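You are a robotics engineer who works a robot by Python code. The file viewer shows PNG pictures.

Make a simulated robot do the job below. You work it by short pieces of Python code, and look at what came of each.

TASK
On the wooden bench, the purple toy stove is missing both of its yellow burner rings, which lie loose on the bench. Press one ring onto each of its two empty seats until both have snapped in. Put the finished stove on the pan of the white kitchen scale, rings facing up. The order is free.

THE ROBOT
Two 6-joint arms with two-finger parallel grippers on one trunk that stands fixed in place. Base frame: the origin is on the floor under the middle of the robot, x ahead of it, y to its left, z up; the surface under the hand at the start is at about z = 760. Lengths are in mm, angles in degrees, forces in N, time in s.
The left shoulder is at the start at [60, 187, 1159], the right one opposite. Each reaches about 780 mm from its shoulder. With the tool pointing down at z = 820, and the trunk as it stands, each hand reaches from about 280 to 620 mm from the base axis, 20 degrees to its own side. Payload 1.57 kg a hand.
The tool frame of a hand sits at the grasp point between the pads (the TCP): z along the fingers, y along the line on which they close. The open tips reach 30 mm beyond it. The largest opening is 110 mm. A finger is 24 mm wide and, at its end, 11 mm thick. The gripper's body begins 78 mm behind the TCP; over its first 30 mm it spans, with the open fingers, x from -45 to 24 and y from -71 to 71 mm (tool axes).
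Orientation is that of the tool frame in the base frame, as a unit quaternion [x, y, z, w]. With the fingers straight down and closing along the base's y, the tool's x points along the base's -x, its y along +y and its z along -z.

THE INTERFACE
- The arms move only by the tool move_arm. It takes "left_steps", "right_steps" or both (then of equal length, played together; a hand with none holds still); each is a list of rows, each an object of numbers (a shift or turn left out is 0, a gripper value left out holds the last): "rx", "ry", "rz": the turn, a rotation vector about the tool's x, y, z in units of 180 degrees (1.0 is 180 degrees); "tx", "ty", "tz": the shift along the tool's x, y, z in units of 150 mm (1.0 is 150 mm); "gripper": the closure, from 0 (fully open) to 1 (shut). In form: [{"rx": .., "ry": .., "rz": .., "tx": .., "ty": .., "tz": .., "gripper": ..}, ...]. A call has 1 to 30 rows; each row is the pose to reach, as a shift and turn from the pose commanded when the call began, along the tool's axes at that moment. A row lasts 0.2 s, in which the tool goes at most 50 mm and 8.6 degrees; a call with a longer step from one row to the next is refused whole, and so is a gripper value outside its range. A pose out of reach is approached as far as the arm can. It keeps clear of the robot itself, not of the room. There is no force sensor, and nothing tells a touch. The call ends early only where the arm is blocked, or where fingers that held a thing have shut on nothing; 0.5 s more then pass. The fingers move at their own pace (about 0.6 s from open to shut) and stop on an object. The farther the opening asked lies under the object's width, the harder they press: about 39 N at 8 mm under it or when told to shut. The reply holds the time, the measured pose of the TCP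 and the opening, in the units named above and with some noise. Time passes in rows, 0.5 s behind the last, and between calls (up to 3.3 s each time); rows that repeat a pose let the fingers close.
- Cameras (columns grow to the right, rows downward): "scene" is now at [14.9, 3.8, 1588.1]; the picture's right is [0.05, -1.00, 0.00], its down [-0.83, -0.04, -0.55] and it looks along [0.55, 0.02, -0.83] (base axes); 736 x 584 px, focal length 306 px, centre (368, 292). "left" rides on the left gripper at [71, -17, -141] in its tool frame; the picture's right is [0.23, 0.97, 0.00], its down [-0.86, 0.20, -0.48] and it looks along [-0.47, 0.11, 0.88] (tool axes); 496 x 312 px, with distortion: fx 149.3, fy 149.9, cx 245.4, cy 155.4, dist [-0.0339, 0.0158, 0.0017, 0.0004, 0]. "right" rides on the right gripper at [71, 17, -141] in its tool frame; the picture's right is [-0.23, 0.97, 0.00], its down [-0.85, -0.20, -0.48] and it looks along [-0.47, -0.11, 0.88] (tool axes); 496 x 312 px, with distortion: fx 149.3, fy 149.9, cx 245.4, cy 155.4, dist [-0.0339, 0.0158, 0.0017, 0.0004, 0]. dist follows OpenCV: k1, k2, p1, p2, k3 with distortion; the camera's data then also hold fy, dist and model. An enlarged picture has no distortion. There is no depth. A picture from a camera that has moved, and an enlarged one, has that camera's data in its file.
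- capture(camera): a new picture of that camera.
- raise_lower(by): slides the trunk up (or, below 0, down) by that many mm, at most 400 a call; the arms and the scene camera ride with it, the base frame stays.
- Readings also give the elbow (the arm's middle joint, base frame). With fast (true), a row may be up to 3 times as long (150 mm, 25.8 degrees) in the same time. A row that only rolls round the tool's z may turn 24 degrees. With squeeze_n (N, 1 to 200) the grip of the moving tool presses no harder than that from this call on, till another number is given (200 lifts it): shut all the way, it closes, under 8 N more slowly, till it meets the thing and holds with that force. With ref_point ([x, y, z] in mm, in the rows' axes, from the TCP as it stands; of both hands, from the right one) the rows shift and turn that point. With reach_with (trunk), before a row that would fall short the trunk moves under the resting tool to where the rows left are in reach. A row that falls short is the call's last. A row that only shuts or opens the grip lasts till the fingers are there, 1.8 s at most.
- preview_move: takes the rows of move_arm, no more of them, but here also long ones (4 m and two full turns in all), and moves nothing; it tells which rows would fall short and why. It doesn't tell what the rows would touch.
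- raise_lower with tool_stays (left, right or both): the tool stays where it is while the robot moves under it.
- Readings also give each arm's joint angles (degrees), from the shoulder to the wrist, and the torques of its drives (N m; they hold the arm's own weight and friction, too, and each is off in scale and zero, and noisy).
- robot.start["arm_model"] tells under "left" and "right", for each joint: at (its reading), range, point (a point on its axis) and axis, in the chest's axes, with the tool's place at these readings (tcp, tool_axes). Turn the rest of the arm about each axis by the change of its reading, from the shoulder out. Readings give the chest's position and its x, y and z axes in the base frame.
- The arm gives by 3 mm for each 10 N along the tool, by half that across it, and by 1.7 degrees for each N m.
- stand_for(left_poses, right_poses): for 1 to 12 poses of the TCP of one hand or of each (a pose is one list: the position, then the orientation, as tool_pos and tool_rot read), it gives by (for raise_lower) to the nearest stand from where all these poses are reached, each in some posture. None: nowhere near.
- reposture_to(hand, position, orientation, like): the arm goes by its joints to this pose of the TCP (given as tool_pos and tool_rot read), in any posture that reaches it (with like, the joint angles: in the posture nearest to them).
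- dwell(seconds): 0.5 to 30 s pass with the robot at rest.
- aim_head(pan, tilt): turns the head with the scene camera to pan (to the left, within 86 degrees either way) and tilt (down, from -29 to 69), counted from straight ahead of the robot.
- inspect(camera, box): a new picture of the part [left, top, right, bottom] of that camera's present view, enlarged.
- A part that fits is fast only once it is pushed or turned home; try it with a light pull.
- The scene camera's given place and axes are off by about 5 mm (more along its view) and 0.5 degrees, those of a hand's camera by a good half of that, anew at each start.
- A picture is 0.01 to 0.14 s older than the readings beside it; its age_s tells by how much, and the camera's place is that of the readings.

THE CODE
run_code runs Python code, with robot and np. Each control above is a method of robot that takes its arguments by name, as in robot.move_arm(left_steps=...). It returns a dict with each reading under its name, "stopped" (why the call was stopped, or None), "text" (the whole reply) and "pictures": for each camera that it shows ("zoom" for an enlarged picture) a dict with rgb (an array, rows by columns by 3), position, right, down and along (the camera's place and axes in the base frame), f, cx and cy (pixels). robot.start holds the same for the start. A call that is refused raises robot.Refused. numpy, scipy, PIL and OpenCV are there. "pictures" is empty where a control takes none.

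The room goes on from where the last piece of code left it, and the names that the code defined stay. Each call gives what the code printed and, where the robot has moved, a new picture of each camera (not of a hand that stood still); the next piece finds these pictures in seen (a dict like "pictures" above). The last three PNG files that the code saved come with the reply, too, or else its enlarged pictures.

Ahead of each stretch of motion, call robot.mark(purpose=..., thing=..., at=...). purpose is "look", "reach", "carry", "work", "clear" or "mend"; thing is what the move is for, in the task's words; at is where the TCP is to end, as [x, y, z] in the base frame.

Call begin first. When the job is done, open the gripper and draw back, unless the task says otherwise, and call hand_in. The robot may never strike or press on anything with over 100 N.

Request:
begin()

```text
The code runs in /workdir/runs/start0.
time_s: 0.0
left_tool_pos: [438.4, 236.3, 1006.7]
left_tool_rot: [0.0, 1.0, 0.0, 0.0]
left_gripper_width: 110.1
left_joint angles: [7.3, 29.3, 0.0, 102.1, 0.1, 48.6, -7.4]
left_joint torques: [0.06, -10.99, 1.01, -3.67, -0.04, 0.03, -0.08]
left_elbow: [229.0, 209.4, 1391.2]
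right_tool_pos: [431.4, -127.2, 996.4]
right_tool_rot: [0.0, 1.0, 0.001, -0.001]
right_gripper_width: 110.0
right_joint angles: [-9.1, 29.6, 0.0, 104.2, 0.0, 46.1, 9.1]
right_joint torques: [-0.07, -10.84, 0.04, -4.54, 0.04, 0.14, -0.01]
right_elbow: [227.0, -160.3, 1389.0]
trunk travel left (down, up): [-687.0, 303.0]
chest position: [1.9, 0.4, 1157.9]
chest axes: [[1.0, 0.0, -0.0015], [0.0, 1.0, -0.0003], [0.0015, 0.0003, 1.0]]
head pan, tilt: [2.6, 56.3]
at 0 s; pictures: scene, right, left
```

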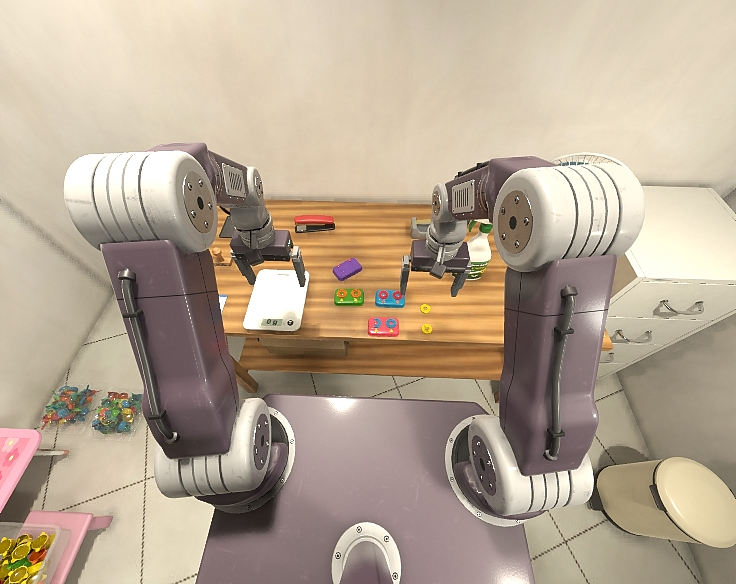

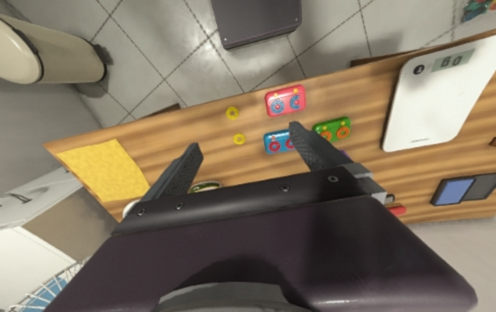

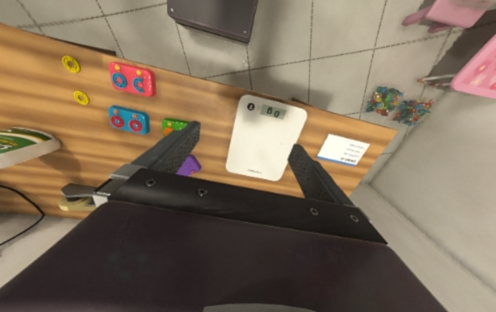

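```python
from PIL import Image
print(robot.start.keys())
print(robot.start['arm_model'])
def sv(r,name,key='zoom'):
    p=r['pictures'][key]
    Image.fromarray(p['rgb']).save(name)
    print({k:v for k,v in p.items() if k!='rgb'},p['rgb'].shape)
    return p
z1=sv(robot.inspect(camera='scene',box=[320,245,440,345]),'z1.png')
z2=sv(robot.inspect(camera='scene',box=[322,248,372,288]),'z2.png')
z3=sv(robot.inspect(camera='scene',box=[230,250,350,345]),'z3.png')
```

```text
dict_keys(['stopped', 'text', 'time_s', 'left_tool_pos', 'left_tool_rot', 'left_gripper_width', 'left_joint angles', 'left_joint torques', 'left_elbow', 'right_tool_pos', 'right_tool_rot', 'right_gripper_width', 'right_joint angles', 'right_joint torques', 'right_elbow', 'trunk travel left (down, up)', 'chest position', 'chest axes', 'head pan, tilt', 'pictures', 'arm_model'])
{'left': {'at': [7.29, 29.28, 0.0, 102.08, 0.08, 48.59, -7.37], 'range': [[-129.0, 129.0], [-18.0, 155.0], [0.0, 0.0], [2.0, 147.0], [-164.0, 164.0], [-55.0, 115.0], [-172.0, 172.0]], 'point': [[58.4, 187.0, -99.5], [58.3, 187.0, 0.5], [99.8, 192.3, 75.3], [225.5, 208.4, 233.6], [307.3, 218.8, 205.6], [434.6, 235.1, 92.9], [434.8, 235.1, 22.9]], 'axis': [[-0.0015, -0.0003, 1.0], [-0.1269, 0.9919, 0.0001], [0.0, 0.0, 0.0], [-0.1269, 0.9919, 0.0001], [-0.7454, -0.0954, 0.6597], [-0.1278, 0.9918, -0.001], [-0.0023, 0.0007, 1.0]], 'slides': [False, False, False, False, False, False, False], 'tcp': [435.2, 235.0, -150.1], 'tool_axes': [[-1.0, 0.0005, -0.0023], [0.0005, 1.0, -0.0007], [0.0023, -0.0007, -1.0]]}, 'right': {'at': [-9.1, 29.64, 0.0, 104.22, 0.0, 46.12, 9.1], 'range': [[-129.0, 129.0], [-18.0, 155.0], [0.0, 0.0], [2.0, 147.0], [-164.0, 164.0], [-55.0, 115.0], [-172.0, 172.0]], 'point': [[58.4, -187.7, -99.6], [58.3, -187.7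, 0.4], [100.0, -181.1, 74.9], [226.1, -160.9, 232.4], [306.3, -148.0, 200.9], [428.1, -128.5, 82.7], [428.3, -128.5, 12.7]], 'axis': [[0.0015, 0.0003, -1.0], [-0.1581, 0.9874, 0.0001], [0.0, 0.0, 0.0], [-0.1581, 0.9874, 0.0001], [0.7131, 0.1142, -0.6917], [-0.1581, 0.9874, 0.0], [0.002, 0.0004, -1.0]], 'slides': [False, False, False, False, False, False, False], 'tcp': [428.6, -128.4, -160.3], 'tool_axes': [[-1.0, 0.0, -0.002], [0.0, 1.0, 0.0004], [0.002, 0.0004, -1.0]]}}
{'position': array([  14.9,    3.8, 1588.1]), 'right': array([ 4.51e-02, -9.99e-01,  2.00e-04]), 'down': array([-0.8323, -0.0377, -0.553 ]), 'along': array([ 0.5525,  0.0247, -0.8332]), 'f': 1784.0, 'cx': 297.9, 'cy': 274.5, 'age_s': 0.025} (584, 736, 3)
{'position': array([  14.9,    3.8, 1588.1]), 'right': array([ 4.51e-02, -9.99e-01,  2.00e-04]), 'down': array([-0.8323, -0.0377, -0.553 ]), 'along': array([ 0.5525,  0.0247, -0.8332]), 'f': 4459.9, 'cx': 674.6, 'cy': 642.4, 'age_s': 0.025} (584, 736, 3)
{'position': array([  14.9,    3.8, 1588.1]), 'right': array([ 4.51e-02, -9.99e-01,  2.00e-04]), 'down': array([-0.8323, -0.0377, -0.553 ]), 'along': array([ 0.5525,  0.0247, -0.8332]), 'f': 1873.6, 'cx': 846.4, 'cy': 258.3, 'age_s': 0.025} (584, 736, 3)
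at 0 s; pictures: z1.png, z2.png, z3.png
```

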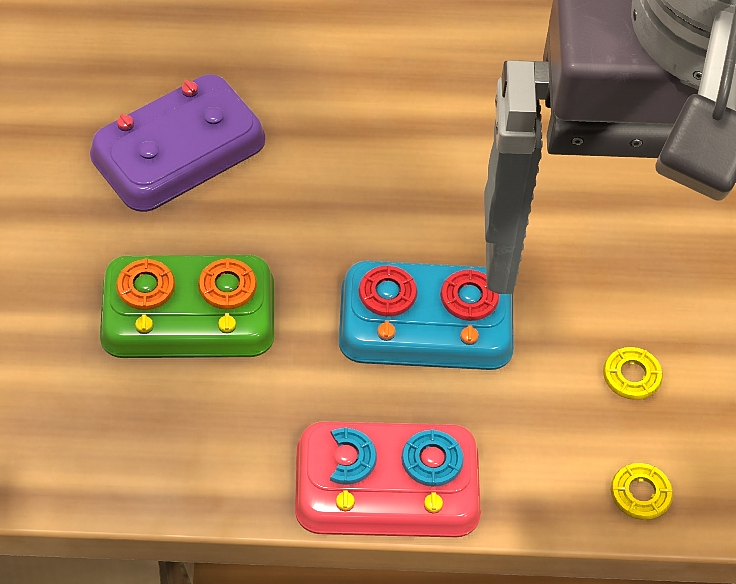

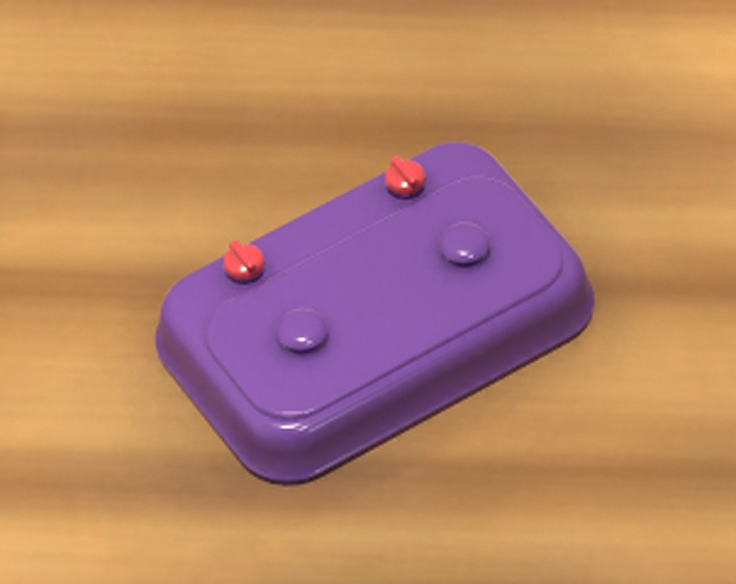

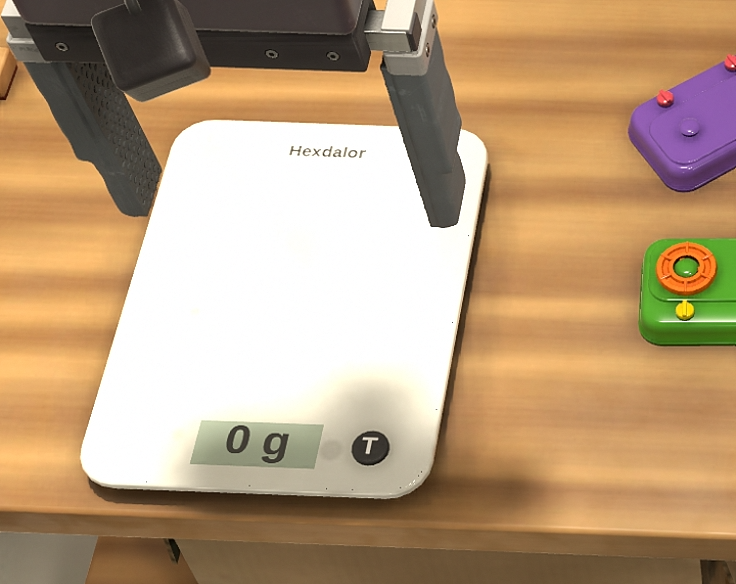

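```python
z4=sv(robot.inspect(camera='scene',box=[406,298,452,340]),'z4.png')
z5=sv(robot.inspect(camera='scene',box=[328,280,370,312]),'z5.png')
z6=sv(robot.inspect(camera='right',box=[212,80,322,160]),'z6.png')
```

```text
{'position': array([  14.9,    3.8, 1588.1]), 'right': array([ 4.51e-02, -9.99e-01,  2.00e-04]), 'down': array([-0.8323, -0.0377, -0.553 ]), 'along': array([ 0.5525,  0.0247, -0.8332]), 'f': 4247.5, 'cx': -480.2, 'cy': -83.4, 'age_s': 0.025} (584, 736, 3)
{'position': array([  14.9,    3.8, 1588.1]), 'right': array([ 4.51e-02, -9.99e-01,  2.00e-04]), 'down': array([-0.8323, -0.0377, -0.553 ]), 'along': array([ 0.5525,  0.0247, -0.8332]), 'f': 4887.5, 'cx': 672.0, 'cy': 228.0, 'age_s': 0.025} (584, 736, 3)
{'position': array([ 359.6, -110.6, 1136.7]), 'right': array([ 2.294e-01,  9.733e-01, -2.000e-04]), 'down': array([ 0.8549, -0.2015,  0.4781]), 'along': array([ 0.4654, -0.1099, -0.8783]), 'f': 574.7, 'cx': 163.3, 'cy': 294.0, 'age_s': 0.044} (312, 496, 3)
at 0 s; pictures: z4.png, z5.png, z6.png
```

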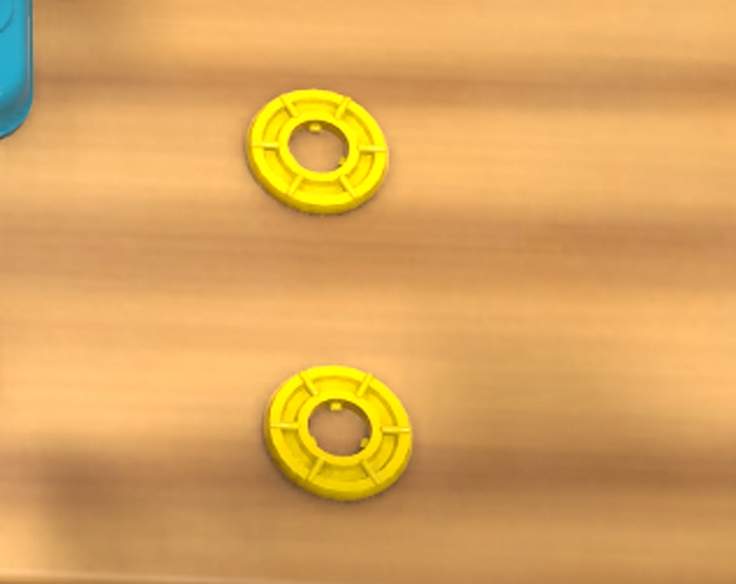

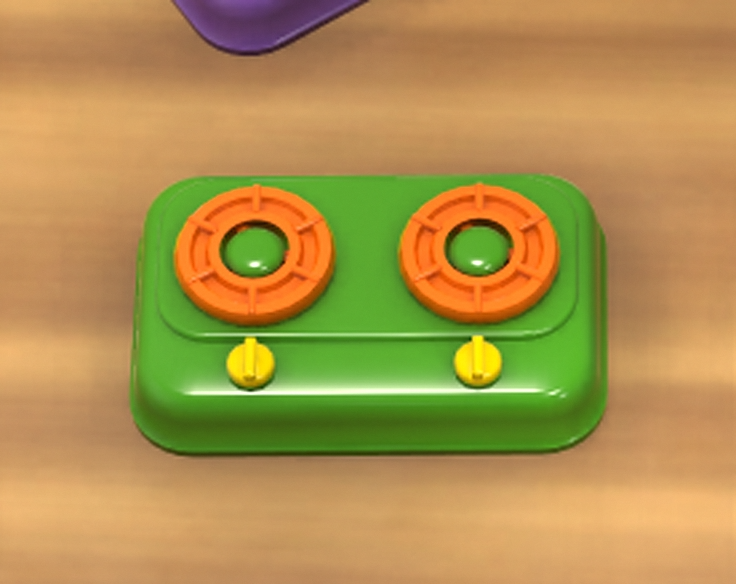

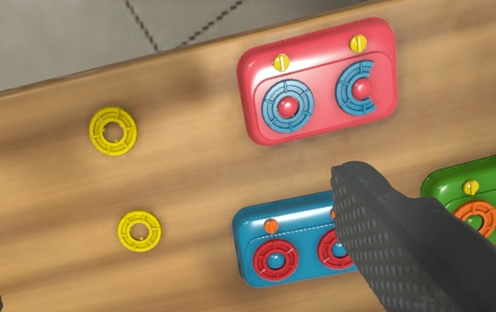

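```python
z7=sv(robot.inspect(camera='right',box=[215,102,260,150]),'z7.png')
z8=sv(robot.inspect(camera='left',box=[50,48,110,112]),'z8.png')
z9=sv(robot.inspect(camera='left',box=[100,55,210,185]),'z9.png')
def ray(p,u,v):
    d=np.array(p['along'])+np.array(p['right'])*(u-p['cx'])/p['f']+np.array(p['down'])*(v-p['cy'])/p['f']
    return np.array(p['position'],float),d/np.linalg.norm(d)
def onz(p,u,v,z):
    o,d=ray(p,u,v); return o+d*(z-o[2])/d[2]
def tri(*obs):
    A=np.zeros((3,3));b=np.zeros(3);R=[]
    for p,u,v in obs:
        o,d=ray(p,u,v);M=np.eye(3)-np.outer(d,d);A+=M;b+=M@o;R.append((M,o))
    x=np.linalg.solve(A,b)
    return x,[round(float(np.linalg.norm(M@(x-o))),2) for M,o in R]
def proj(p,X):
    d=np.array(X,float)-p['position']
    z=d@p['along']
    return np.stack([p['cx']+p['f']*(d@p['right'])/z,p['cy']+p['f']*(d@p['down'])/z],-1)
np.set_printoptions(precision=2,suppress=True)
print(tri((z4,318,147),(z6,139,231)))
print(tri((z4,339,428),(z6,113,131)))
for z in (760,780):
    print(onz(z2,303,328,z),onz(z2,465,241,z))
```

```text
{'position': array([ 359.6, -110.6, 1136.7]), 'right': array([ 2.294e-01,  9.733e-01, -2.000e-04]), 'down': array([ 0.8549, -0.2015,  0.4781]), 'along': array([ 0.4654, -0.1099, -0.8783]), 'f': 964.6, 'cx': 299.3, 'cy': 346.1, 'age_s': 0.044} (312, 496, 3)
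{'position': array([ 368.1,  219.1, 1146.6]), 'right': array([-0.2273,  0.9739, -0.0021]), 'down': array([0.8553, 0.2007, 0.4776]), 'along': array([ 0.4655,  0.1068, -0.8786]), 'f': 711.7, 'cx': 1048.6, 'cy': 522.0, 'age_s': 0.024} (312, 496, 3)
{'position': array([ 368.1,  219.1, 1146.6]), 'right': array([-0.2273,  0.9739, -0.0021]), 'down': array([0.8553, 0.2007, 0.4776]), 'along': array([ 0.4655,  0.1068, -0.8786]), 'f': 352.1, 'cx': 464.8, 'cy': 241.2, 'age_s': 0.024} (312, 496, 3)
(array([ 504.02, -157.37,  767.99]), [4.43, 4.43])
(array([ 433.51, -156.76,  770.16]), [3.73, 3.73])
[648.22 119.11 760.  ] [675.84  83.12 760.  ]
[632.92 116.33 780.  ] [659.87  81.2  780.  ]
at 0 s; pictures: z7.png, z8.png, z9.png
```

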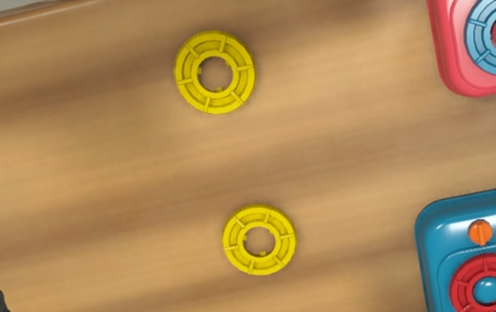

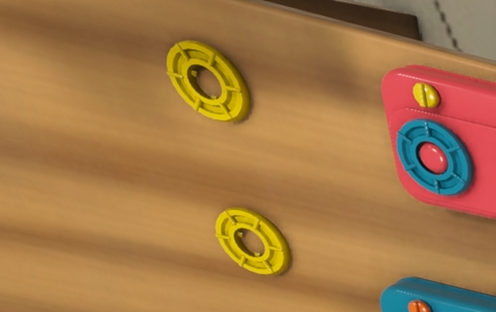

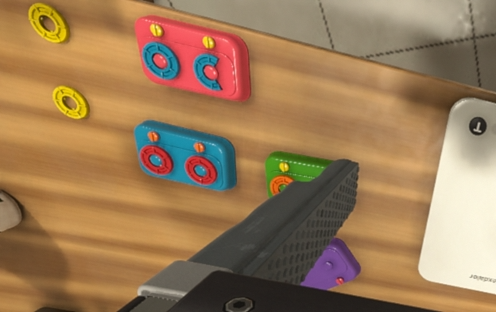

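```python
f1=sv(robot.inspect(camera='right',box=[275,112,365,182]),'f1.png')
f2=sv(robot.inspect(camera='left',box=[135,112,215,182]),'f2.png')
f3=sv(robot.inspect(camera='scene',box=[390,240,475,305]),'f3.png')
```

```text
{'position': array([ 359.6, -110.6, 1136.7]), 'right': array([ 0.23,  0.97, -0.  ]), 'down': array([ 0.85, -0.2 ,  0.48]), 'along': array([ 0.47, -0.11, -0.88]), 'f': 656.3, 'cx': -84.6, 'cy': 194.1, 'age_s': 0.044} (312, 496, 3)
{'position': array([ 368.1,  219.1, 1146.6]), 'right': array([-0.23,  0.97, -0.  ]), 'down': array([0.86, 0.2 , 0.48]), 'along': array([ 0.47,  0.11, -0.88]), 'f': 656.3, 'cx': 561.8, 'cy': 194.1, 'age_s': 0.024} (312, 496, 3)
{'position': array([  14.9,    3.8, 1588.1]), 'right': array([ 0.05, -1.  ,  0.  ]), 'down': array([-0.83, -0.04, -0.55]), 'along': array([ 0.55,  0.02, -0.83]), 'f': 2645.0, 'cx': -190.5, 'cy': 460.8, 'age_s': 0.025} (584, 736, 3)
at 0 s; pictures: f1.png, f2.png, f3.png
```

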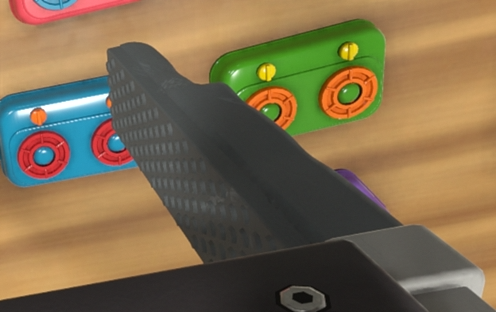

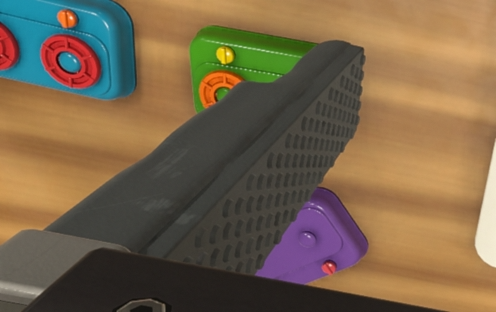

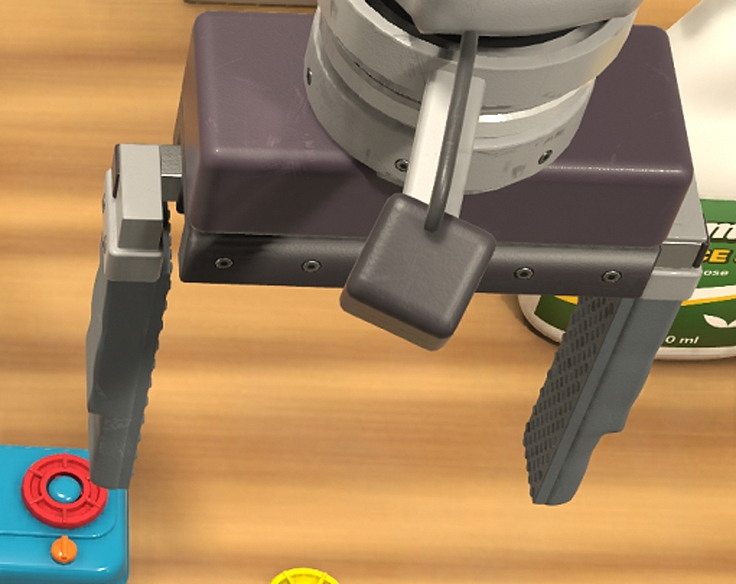

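```python
import cv2
from scipy.spatial.transform import Rotation as Rot
S=robot.start
def rect(p,fun,W,H):
    uu,vv=np.meshgrid(np.arange(W),np.arange(H))
    X=fun(uu,vv)
    m=proj(p,X).astype(np.float32)
    return cv2.remap(p['rgb'],m[...,0],m[...,1],cv2.INTER_CUBIC)
def padview(p,hand,y,r=S):
    R=Rot.from_quat(r[hand+'_tool_rot']).as_matrix();t=np.array(r[hand+'_tool_pos'])
    def fun(u,v):
        L=np.stack([(u-150)/6,np.full(u.shape,y),(v-300)/6],-1)
        return L@R.T+t
    im=rect(p,fun,300,540).copy()
    for x in (-12,0,12): cv2.line(im,(150+6*x,0),(150+6*x,540),(255,0,0),1)
    for z in (0,30): cv2.line(im,(0,300+6*z),(300,300+6*z),(255,0,0),1)
    return im
ims=[padview(f1,'right',55),padview(f2,'left',-55),padview(f3,'right',-55),padview(z3,'left',55)]
Image.fromarray(np.hstack(ims)).save('pads.png')
def ori(head,lean):
    # tool z leans outward by lean toward heading head
    return Rot.from_euler('z',head,degrees=True)*Rot.from_euler('y',180-lean,degrees=True)
print(ori(0,20).as_matrix())
def pose(tip,head,lean,off=(0,0,30)):
    R=ori(head,lean);return list(np.array(tip)-R.apply(off))+list(R.as_quat())
for lean in (10,15,20,25):
    print('L',lean,robot.stand_for(left_poses=[pose([633,116,785],-3,lean),pose([660,81,785],-3,lean),pose([660,81,815],-3,lean),pose([504,-157,762],-35,lean),pose([434,-157,762],-40,lean)])['text'])
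for lean in (25,30,35,40):
  for h in (-3,25):
    print('R',lean,h,robot.stand_for(right_poses=[pose([633,116,785],h,lean),pose([660,81,785],h,lean),pose([660,81,815],h,lean),pose([504,-157,762],0,lean),pose([434,-157,762],0,lean)])['text'])
```

```text
[[-0.94  0.    0.34]
 [ 0.    1.    0.  ]
 [-0.34  0.   -0.94]]
L 10 by: None
L 15 by: None
L 20 by: None
L 25 by: None
R 25 -3 by: None
R 25 25 by: None
R 30 -3 by: None
R 30 25 by: None
R 35 -3 by: None
R 35 25 by: -100.0
R 40 -3 by: -100.0
R 40 25 by: -100.0
at 0 s; pictures: scene, pads.png
```

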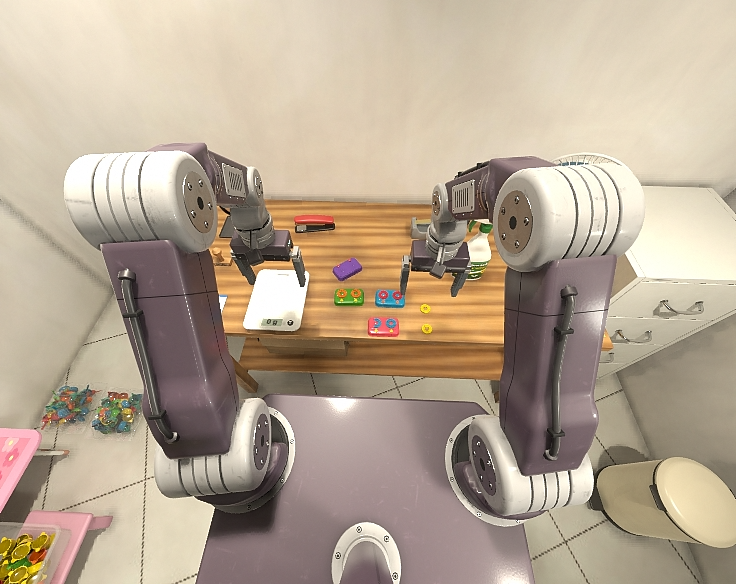

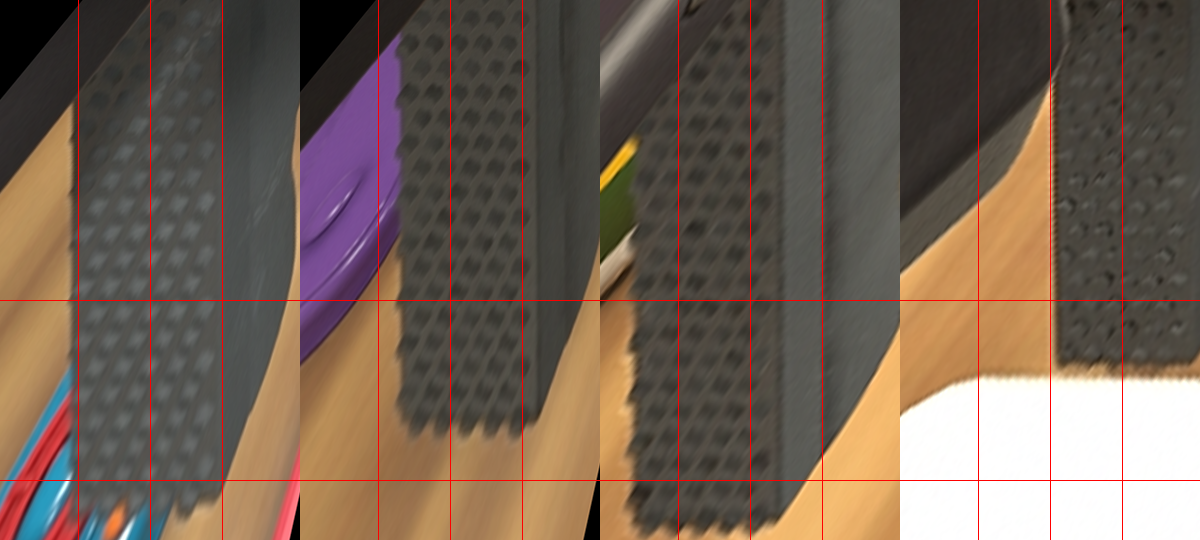

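```python
for lean in (0,10,15,20,25,30):
    out=[]
    for tip,h in (([633,116,785],-3),([660,81,785],-3),([660,81,815],-3),([504,-157,762],-35),([434,-157,762],-40),([646,99,765],-52),([646,99,765],38),([530,290,790],0)):
        out.append(robot.stand_for(left_poses=[pose(tip,h,lean)])['by'])
    print(lean,out)
for lean in (0,10,20,25,30,35):
    out=[]
    for tip,h in (([633,116,785],28),([660,81,785],24),([660,81,785],0),([504,-157,762],0),([434,-157,762],0),([440,100,785],0),([620,-60,785],0)):
        out.append(robot.stand_for(right_poses=[pose(tip,h,lean)])['by'])
    print(lean,out)
sc=S['pictures']['scene']
zz=robot.inspect(camera='scene',box=[210,190,510,360])['pictures']['zoom']
def topview(p,z,x0,x1,y0,y1,s):
    W=int((y1-y0)*s);H=int((x1-x0)*s)
    return rect(p,lambda u,v:np.stack([x1-v/s,y1-u/s,np.full(u.shape,z)],-1),W,H).copy()
im=topview(zz,762,350,850,-300,450,1.5)
for x in range(400,850,100): cv2.line(im,(0,int((850-x)*1.5)),(im.shape[1],int((850-x)*1.5)),(0,0,255),1);cv2.putText(im,str(x),(2,int((850-x)*1.5)),0,.5,(0,0,255))
for y in range(-200,450,100): cv2.line(im,(int((450-y)*1.5),0),(int((450-y)*1.5),im.shape[0]),(0,0,255),1);cv2.putText(im,str(y),(int((450-y)*1.5),15),0,.5,(0,0,255))
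Image.fromarray(im).save('top.png')
```

```text
0 [None, None, None, None, None, None, None, -100.0]
10 [None, None, None, None, None, None, None, -100.0]
15 [-100.0, None, None, None, 100.0, None, None, 0.0]
20 [-100.0, None, None, None, 0.0, None, None, 0.0]
25 [-100.0, -100.0, -100.0, None, 0.0, None, None, 0.0]
30 [-100.0, -100.0, -100.0, 100.0, 0.0, -100.0, -100.0, 0.0]
0 [None, None, None, -100.0, 0.0, -100.0, None]
10 [None, None, None, 0.0, 0.0, -100.0, None]
20 [None, None, None, 0.0, 0.0, 0.0, -100.0]
25 [None, None, None, 0.0, 0.0, 0.0, -100.0]
30 [-100.0, None, None, 0.0, 0.0, 0.0, -100.0]
35 [-100.0, -100.0, None, 0.0, 0.0, 0.0, -100.0]
at 0 s; pictures: scene, top.png
```

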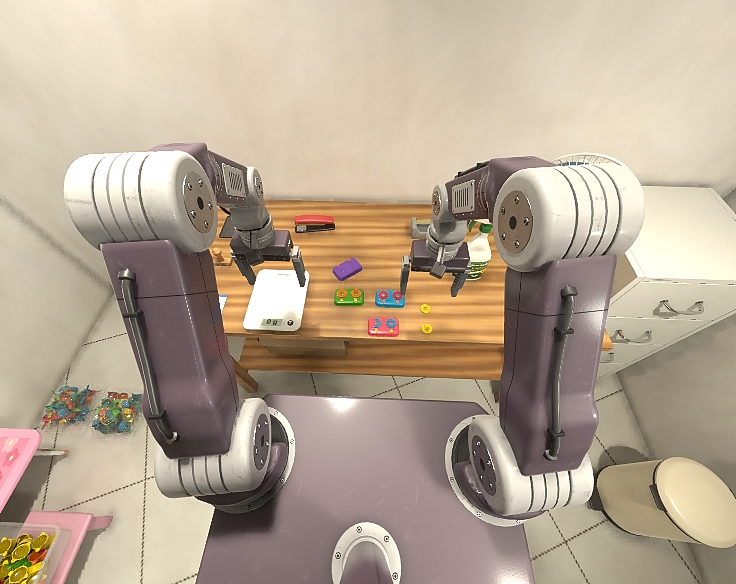

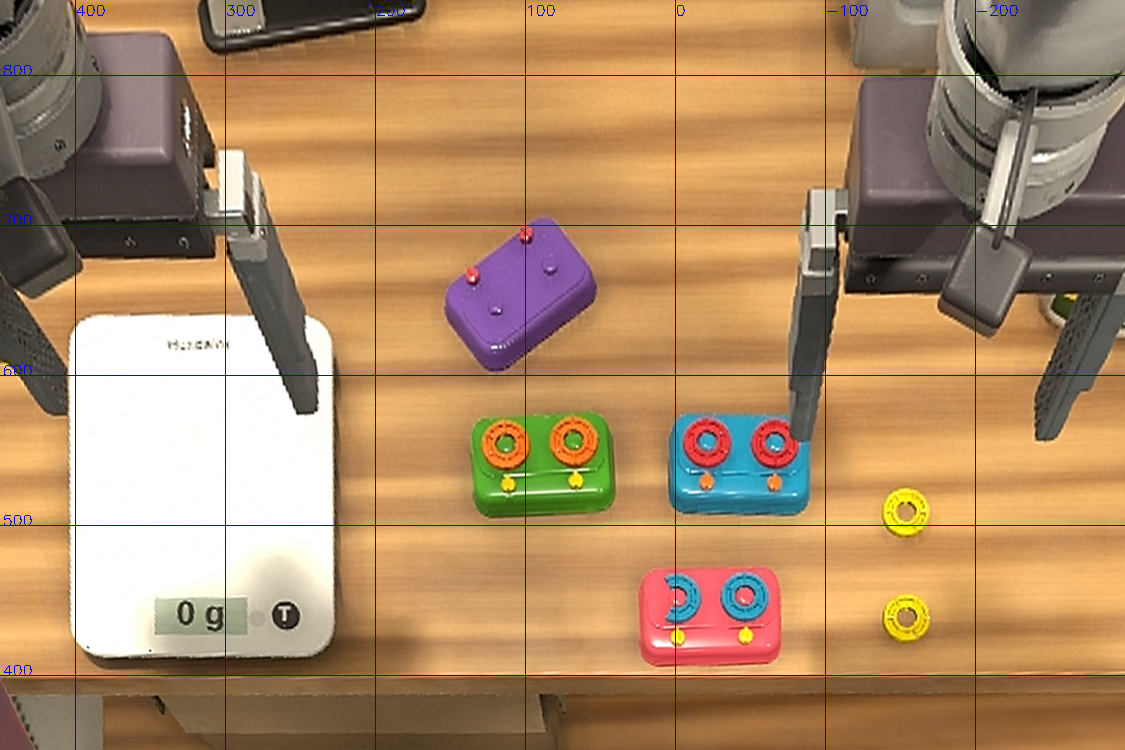

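```python
import pickle
K=np.array([[149.3,0,245.4],[0,149.9,155.4],[0,0,1]]);DIST=np.array([-0.0339,0.0158,0.0017,0.0004,0])
def rawpix(cam,p,X):
    d=np.atleast_2d(X)-p['position'];c=np.stack([d@p['right'],d@p['down'],d@p['along']],-1)
    if cam=='scene': return np.stack([368+306*c[:,0]/c[:,2],292+306*c[:,1]/c[:,2]],-1)
    return cv2.projectPoints(c,np.zeros(3),np.zeros(3),K,DIST)[0][:,0]
def zoomat(cam,X,half,p=None):
    if p is None: p=robot.capture(camera=cam)['pictures'][cam]
    u,v=rawpix(cam,p,np.array(X,float))[0]
    W,H=(736,584) if cam=='scene' else (496,312)
    if not(0<u<W and 0<v<H): return None
    hw=half*W/H
    box=[int(max(0,u-hw)),int(max(0,v-half)),int(min(W,u+hw)),int(min(H,v+half))]
    r=robot.inspect(camera=cam,box=box)
    return r['pictures']['zoom']
LM={'Y1':([504,-157,763],'y',16),'Y2':([434,-157,763],'y',16),
'O1':([541,110,783],'o',16),'O2':([543,65,783],'o',16),
'R1':([542,-23,783],'r',16),'R2':([541,-67,783],'r',16),'B2':([441,-47,783],'b',16),
'kg1':([515,108,783],'y',5),'kg2':([517,64,783],'y',5),'kb1':([516,-21,783],'o',5),'kb2':([515,-66,783],'o',5),
'kp1':([415,-3,783],'y',5),'kp2':([416,-47,783],'y',5),'K1':([651,131,783],'r',5),'K2':([677,96,783],'r',5),'T':([430,254,782],'k',9)}
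def cmask(rgb,c):
    h,s,v=[a.astype(int) for a in cv2.split(cv2.cvtColor(rgb,cv2.COLOR_RGB2HSV))]
    if c=='y': return (h>=22)&(h<=34)&(s>165)
    if c=='o': return (h>=4)&(h<=21)&(s>175)
    if c=='r': return ((h>=165)|(h<=5))&(s>100)
    if c=='b': return (h>=85)&(h<=125)&(s>50)
    if c=='k': return v<100
    if c=='p': return (h>=120)&(h<=160)&(s>60)
OBS=[]
def measure(cam,names,tag):
    p0=robot.capture(camera=cam)['pictures'][cam];tiles=[];out=[]
    for n in names:
        X,c,r=LM[n];X=np.array(X,float)
        dist=np.linalg.norm(X-p0['position'])
        half=24 if cam=='scene' else max(24,150*(r+14)/dist*1.3)
        p=zoomat(cam,X,half,p0)
        if p is None: continue
        s=5;h=32
        im=topview(p,X[2],X[0]-h,X[0]+h,X[1]-h,X[1]+h,s)
        m=cv2.morphologyEx(cmask(im,c).astype(np.uint8),cv2.MORPH_OPEN,np.ones((3,3),np.uint8))
        m=cv2.morphologyEx(m,cv2.MORPH_CLOSE,np.ones((7,7),np.uint8))
        cs,_=cv2.findContours(m,cv2.RETR_EXTERNAL,cv2.CHAIN_APPROX_NONE)
        best=None
        for k in cs:
            hl=cv2.convexHull(k);M=cv2.moments(hl)
            if M['m00']<0.4*np.pi*(r*s)**2: continue
            cu,cv=M['m10']/M['m00'],M['m01']/M['m00'];d=np.hypot(cu-h*s,cv-h*s)
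            if best is None or d<best[0]: best=(d,cu,cv,hl)
        if best:
            d,cu,cv,hl=best
            P=np.array([X[0]+h-cv/s,X[1]+h-cu/s,X[2]]);uv=proj(p,P)
            out.append(dict(tag=tag,cam=cam,n=n,p=p,uv=uv))
            cv2.polylines(im,[hl],True,(255,255,255),1);cv2.circle(im,(int(cu),int(cv)),2,(0,0,0),-1)
        cv2.putText(im,cam[0]+':'+n,(5,25),0,.9,(0,0,0),2)
        tiles.append(cv2.resize(im,(200,200),interpolation=cv2.INTER_AREA))
    return out,tiles
def sheet(tiles,name,n=7):
    tiles=list(tiles)
    while len(tiles)%n: tiles.append(np.zeros_like(tiles[0]))
    Image.fromarray(np.vstack([np.hstack(tiles[i:i+n]) for i in range(0,len(tiles),n)])).save(name)
o1,t1=measure('scene',[n for n in LM if n!='R2'],0)
o2,t2=measure('right',['Y1','Y2','O1','R2','B2','kg1','kg2','kb2','kp1','kp2','T'],0)
o3,t3=measure('left',['Y1','Y2','R1','R2','B2','kg2','kb1','kb2','kp1','kp2','K1','T'],0)
sheet(t1+t2+t3,'sheet.png')
print(robot.capture(camera='left').keys())
```

```text
dict_keys(['stopped', 'text', 'taken', 'pictures'])
at 0 s; pictures: sheet.png
```

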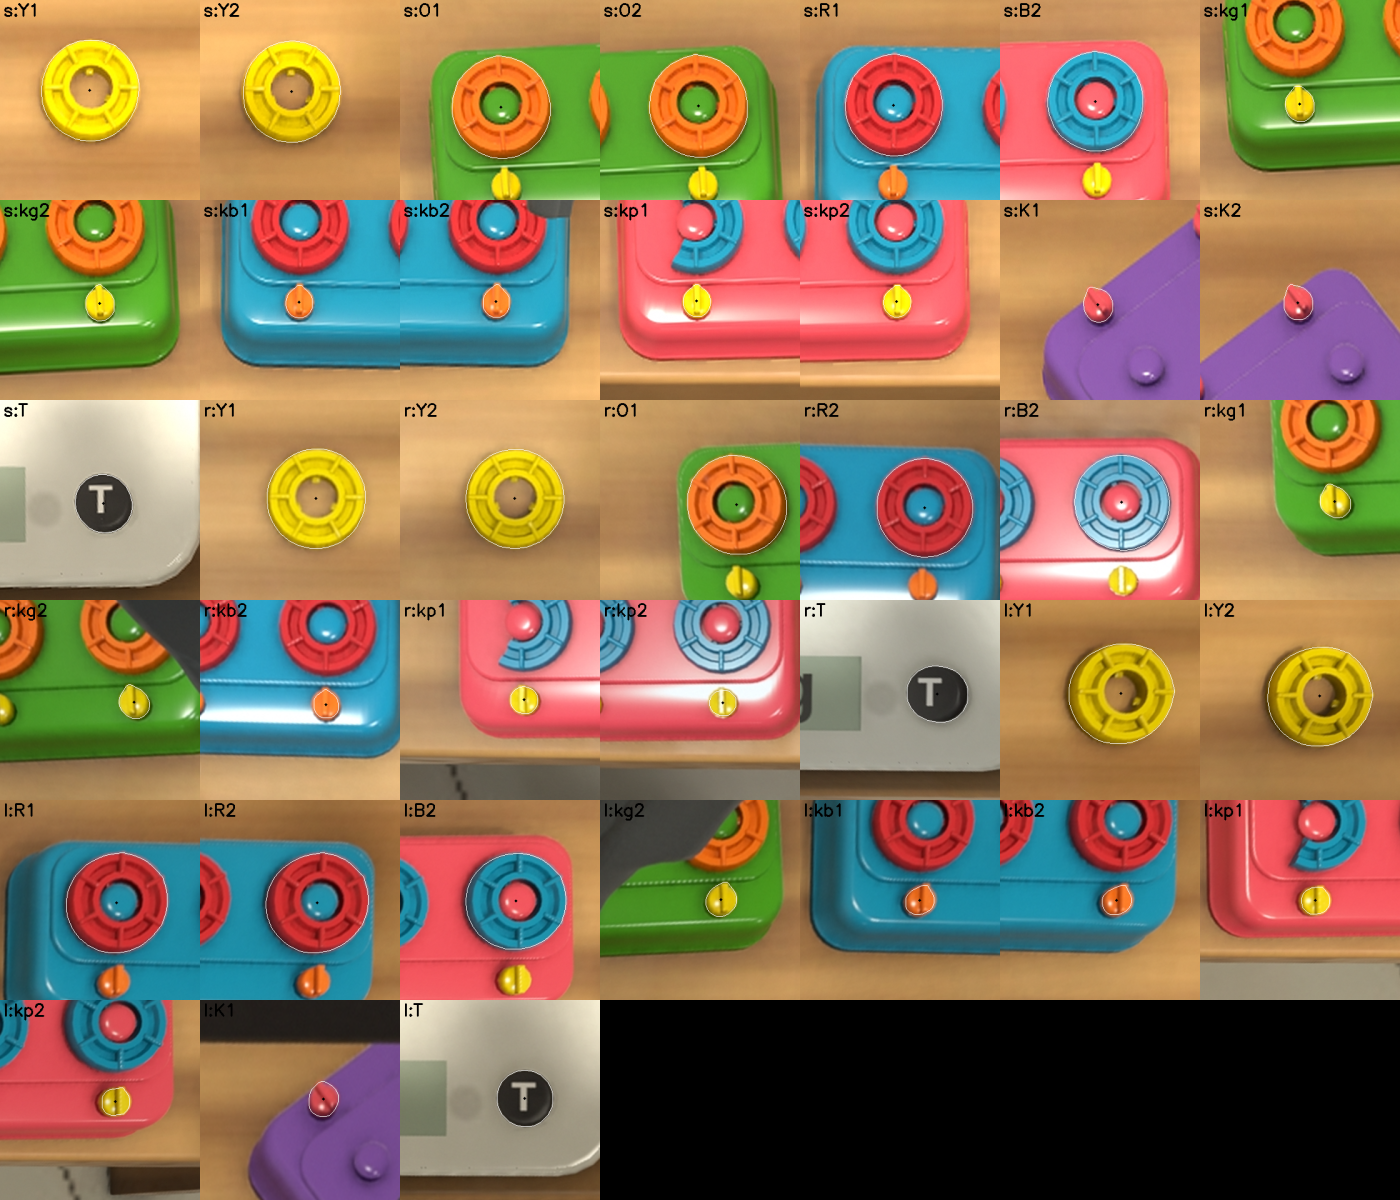

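```python
from scipy.optimize import least_squares
OBS=o1+o2+o3
CAL={c:np.zeros(6) for c in ('scene','left','right')}
def corr(p,e):
    R=np.stack([p['right'],p['down'],p['along']],1)
    R2=R@Rot.from_rotvec(np.radians(e[3:])).as_matrix()
    q=dict(p);q['position']=p['position']+R@e[:3];q['right'],q['down'],q['along']=R2.T
    return q
FOBS=[]
def ba(verbose=True):
    names=sorted({o['n'] for o in OBS});views=sorted({(o['cam'],o['tag']) for o in OBS});cams=list(CAL)
    def unpack(x):
        C={c:x[6*i:6*i+6] for i,c in enumerate(cams)};k=18
        V={v:x[k+6*i:k+6*i+6] for i,v in enumerate(views)};k+=6*len(views)
        P={n:x[k+3*i:k+3*i+3] for i,n in enumerate(names)}
        return C,V,P
    def res(x):
        C,V,P=unpack(x);r=[]
        for o in OBS:
            q=corr(o['p'],C[o['cam']]+V[(o['cam'],o['tag'])]);X=P[o['n']]
            dep=(X-q['position'])@q['along']
            r+=list((proj(q,X)-o['uv'])*dep/q['f']/(0.15 if LM[o['n']][2]>8 else 0.3))
        for o in FOBS:
            q=corr(o['p'],C[o['cam']]);X=o['X'];dep=(X-q['position'])@q['along']
            r+=list((proj(q,X)-o['uv'])*dep/q['f']/o.get('s',0.5))
        for c in cams: r+=list(C[c]/(np.array([4,4,7,.4,.4,.4]) if c=='scene' else np.array([2.2,2.2,4,.25,.25,.25])))
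        for v in views: r+=list(V[v]/np.array([.3,.3,.3,.08,.08,.08]))
        for g in (['Y1','Y2'],['O1','O2','R1','R2','B2'],[n for n in names if n[0] in 'kK']):
            z=np.array([P[n][2] for n in g if n in P]);r+=list((z-z.mean())/0.1)
        return np.array(r)
    x0=np.concatenate([np.zeros(18+6*len(views))]+[np.array(LM[n][0],float) for n in names])
    s=least_squares(res,x0,loss='soft_l1',f_scale=2)
    C,V,P=unpack(s.x);sd=unpack(np.sqrt(np.diag(np.linalg.pinv(s.jac.T@s.jac))))
    if verbose:
        print('rms',np.sqrt(np.mean(s.fun**2)),'max',np.abs(s.fun).max())
        for i,o in enumerate(OBS):
            if np.abs(s.fun[2*i:2*i+2]).max()>2.5: print('outlier',o['cam'],o['tag'],o['n'],s.fun[2*i:2*i+2])
        for c in cams: print(c,C[c],sd[0][c])
        for v in views: print(v,V[v])
        for n in names: print(n,P[n],sd[2][n])
    CAL.update(C)
    return C,V,P
C,V,P=ba()
def totool(p,r,hand):
    R=Rot.from_quat(r[hand+'_tool_rot']).as_matrix();t=np.array(r[hand+'_tool_pos'])
    q=dict(p);q['position']=R.T@(p['position']-t)
    for k in ('right','down','along'): q[k]=R.T@p[k]
    return q
tiles=[];FT={}
for hand in ('left','right'):
    R=Rot.from_quat(S[hand+'_tool_rot']).as_matrix();t=np.array(S[hand+'_tool_pos'])
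    for y in (-55,55):
        p=zoomat(hand,t+R@[0,y,25],26);q=totool(p,S,hand);FT[hand,y]=q
        print(hand,[np.round(q[k],4).tolist() for k in ('position','right','down','along')])
        im=p['rgb'].copy()
        pts=proj(q,np.array([[-12,y,0],[-12,y,30],[12,y,30],[12,y,0],[12,y,30],[12,y*66/55,30]]))
        cv2.polylines(im,[np.round(pts).astype(np.int32)],False,(255,0,0),1)
        tiles.append(im)
sheet(tiles,'ft.png',2)
```

```text
rms 0.2758764819849874 max 1.0618932395326126
scene [ 0.42  3.06 -0.06  0.16  0.42  0.32] [2.61 2.52 4.6  0.16 0.19 0.17]
left [-0.2   0.07  1.48  0.05 -0.    0.06] [1.95 1.76 2.91 0.13 0.16 0.17]
right [ 0.38  0.69 -1.93 -0.03  0.13 -0.21] [1.91 1.75 2.91 0.19 0.16 0.17]
('left', 0) [-0.    0.    0.01  0.   -0.    0.01]
('right', 0) [ 0.01  0.01 -0.01 -0.    0.01 -0.02]
('scene', 0) [ 0.    0.02 -0.    0.01  0.02  0.01]
B2 [440.96 -52.48 780.93] [2.34 1.92 4.62]
K1 [652.42 123.22 780.4 ] [3.67 2.03 4.62]
K2 [679.12  88.01 780.4 ] [3.87 2.04 4.62]
O1 [540.68 102.13 780.9 ] [2.86 1.87 4.62]
O2 [542.66  57.88 780.9 ] [2.87 1.81 4.62]
R1 [541.52 -28.83 780.9 ] [2.88 1.93 4.62]
R2 [540.56 -73.05 780.9 ] [2.9  2.09 4.62]
T [431.02 246.08 780.9 ] [2.36 2.38 4.69]
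Y1 [ 505.28 -161.21  763.93] [2.78 2.57 4.84]
Y2 [ 434.91 -160.97  763.86] [2.42 2.52 4.84]
kb1 [516.56 -28.24 780.39] [2.74 1.92 4.62]
kb2 [515.47 -72.48 780.38] [2.75 2.07 4.62]
kg1 [515.72 100.88 780.4 ] [2.72 1.85 4.61]
kg2 [517.73  56.65 780.39] [2.73 1.77 4.61]
kp1 [415.32  -8.62 780.41] [2.23 1.77 4.61]
kp2 [415.8  -52.79 780.41] [2.25 1.92 4.61]
left [[70.3, -17.2, -139.9], [0.2273, 0.9739, 0.0021], [-0.8553, 0.2007, -0.4776], [-0.4655, 0.1068, 0.8786]]
left [[70.3, -17.2, -139.9], [0.2273, 0.9739, 0.0021], [-0.8553, 0.2007, -0.4776], [-0.4655, 0.1068, 0.8786]]
right [[72.0804, 16.8804, -140.1226], [-0.2294, 0.9733, 0.0017], [-0.8539, -0.2005, -0.4802], [-0.4672, -0.1117, 0.8771]]
right [[72.0804, 16.8804, -140.1226], [-0.2294, 0.9733, 0.0017], [-0.8539, -0.2005, -0.4802], [-0.4672, -0.1117, 0.8771]]
at 0 s; pictures: ft.png
```

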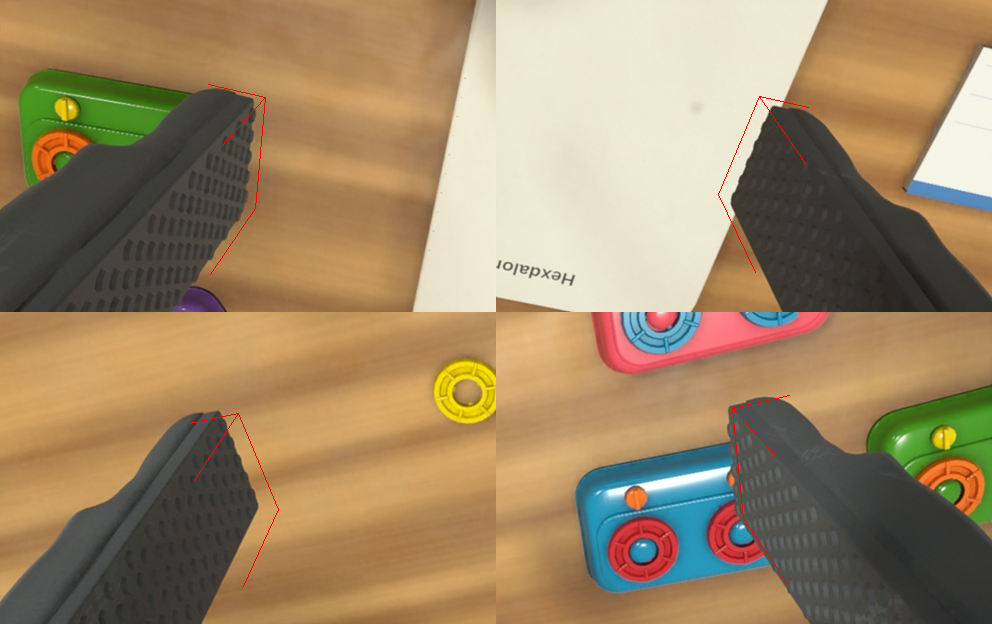

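```python
from scipy.spatial.transform import Slerp
from scipy.interpolate import PchipInterpolator
CMD={h:[np.array(S[h+'_tool_pos'],float),ori(0,0),110.] for h in ('left','right')}
LOG=[]
def show(r,hands=('left','right')):
    LOG.append(r)
    print('t',r['time_s'],'stopped',r['stopped'],'chest',r['chest position'])
    for h in hands:
        R=Rot.from_quat(r[h+'_tool_rot'])
        print(h,'pos',r[h+'_tool_pos'],'err',np.array(r[h+'_tool_pos'])-CMD[h][0],'roterr',np.degrees((R*CMD[h][1].inv()).as_rotvec()),'w',r[h+'_gripper_width'])
        print('   q',r[h+'_joint angles'],'tau',r[h+'_joint torques'])
def torows(hand,poses):
    p0,R0,_=CMD[hand];rows=[]
    for p,R,w in poses:
        t=R0.inv().apply(np.array(p)-p0)/150;rv=(R0.inv()*R).as_rotvec()/np.pi
        d=dict(tx=t[0],ty=t[1],tz=t[2],rx=rv[0],ry=rv[1],rz=rv[2])
        if w is not None: d['gripper']=np.clip(1-w/110,0,1)
        rows.append({k:float(v) for k,v in d.items()})
    return rows
def path(hand,wps,v=40,wmax=7,w=None,nmin=2):
    # smooth path through waypoints (pos,rot), eased at both ends
    Ps=np.array([CMD[hand][0]]+[np.array(a[0],float) for a in wps]);R0=CMD[hand][1]
    Rv=np.array([np.zeros(3)]+[(a[1]*R0.inv()).as_rotvec() for a in wps])
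    seg=np.maximum(np.linalg.norm(np.diff(Ps,axis=0),axis=1)/v,np.degrees(np.linalg.norm(np.diff(Rv,axis=0),axis=1))/wmax)
    s=np.r_[0,np.cumsum(seg)];fp=PchipInterpolator(s,Ps);fr=PchipInterpolator(s,Rv)
    for n in range(nmin,31):
        k=np.arange(n)+.5;vel=np.minimum(1,np.minimum(k,n-k)/2.5);u=np.r_[0,np.cumsum(vel)]/vel.sum()*s[-1]
        pp=fp(u);rr=Rot.from_rotvec(fr(u))*R0
        if np.linalg.norm(np.diff(pp,axis=0),axis=1).max()<=v*1.15 and np.degrees((rr[1:]*rr[:-1].inv()).magnitude()).max()<=wmax*1.15: break
    return [(pp[i],rr[i],w) for i in range(1,n+1)]
def go(hand,poses,**kw):
    r=robot.move_arm(**{hand+'_steps':torows(hand,poses)},**kw)
    CMD[hand][0]=np.array(poses[-1][0],float);CMD[hand][1]=poses[-1][1]
    for p in poses:
        if p[2] is not None: CMD[hand][2]=p[2]
    show(r,(hand,))
    if r['stopped']: print(r['text'])
    return r
def prev(hand,poses):
    print(len(poses),robot.preview_move(**{hand+'_steps':torows(hand,poses)})['text'])
robot.mark(purpose='reach',thing='purple toy stove',at=[646,104,795])
r=robot.raise_lower(by=-100)
for h in CMD: CMD[h][0][2]-=100
show(r);print(r['text'])
o1,t1=measure('scene',list(LM),1)
o2,t2=measure('right',list(LM),1)
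o3,t3=measure('left',list(LM),1)
sheet(t1+t2+t3,'sheet.png',8)
```

```text
t 1.8 stopped None chest [2.1, 1.3, 1056.9]
left pos [437.6, 236.2, 906.7] err [-0.8 -0.1  0. ] roterr [0.   0.11 0.  ] w 110.1
   q [7.3, 29.3, 0.0, 102.0, 0.1, 48.8, -7.4] tau [-0.43, -10.69, 0.91, -3.77, -0.05, -0.04, -0.09]
right pos [431.0, -126.0, 896.5] err [-0.4  1.2  0.1] roterr [0.11 0.11 0.  ] w 110.0
   q [-9.2, 29.6, 0.0, 104.1, 0.0, 46.3, 9.2] tau [-0.33, -10.53, 0.0, -4.81, 0.06, 0.06, -0.02]
time_s: 1.8
left_tool_pos: [437.6, 236.2, 906.7]
left_tool_rot: [0.0, 1.0, 0.0, -0.001]
left_gripper_width: 110.1
left_joint angles: [7.3, 29.3, 0.0, 102.0, 0.1, 48.8, -7.4]
left_joint torques: [-0.43, -10.69, 0.91, -3.77, -0.05, -0.04, -0.09]
left_elbow: [227.5, 207.7, 1290.4]
right_tool_pos: [431.0, -126.0, 896.5]
right_tool_rot: [0.0, 1.0, 0.001, -0.001]
right_gripper_width: 110.0
right_joint angles: [-9.2, 29.6, 0.0, 104.1, 0.0, 46.3, 9.2]
right_joint torques: [-0.33, -10.53, 0.0, -4.81, 0.06, 0.06, -0.02]
right_elbow: [225.5, -160.3, 1291.5]
trunk travel left (down, up): [-587.0, 403.0]
chest position: [2.1, 1.3, 1056.9]
chest axes: [[1.0, 0.0, -0.0014], [0.0, 1.0, -0.0003], [0.0014, 0.0003, 1.0]]
head pan, tilt: [2.6, 56.3]
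at 2 s; pictures: scene, right, left, sheet.png
```

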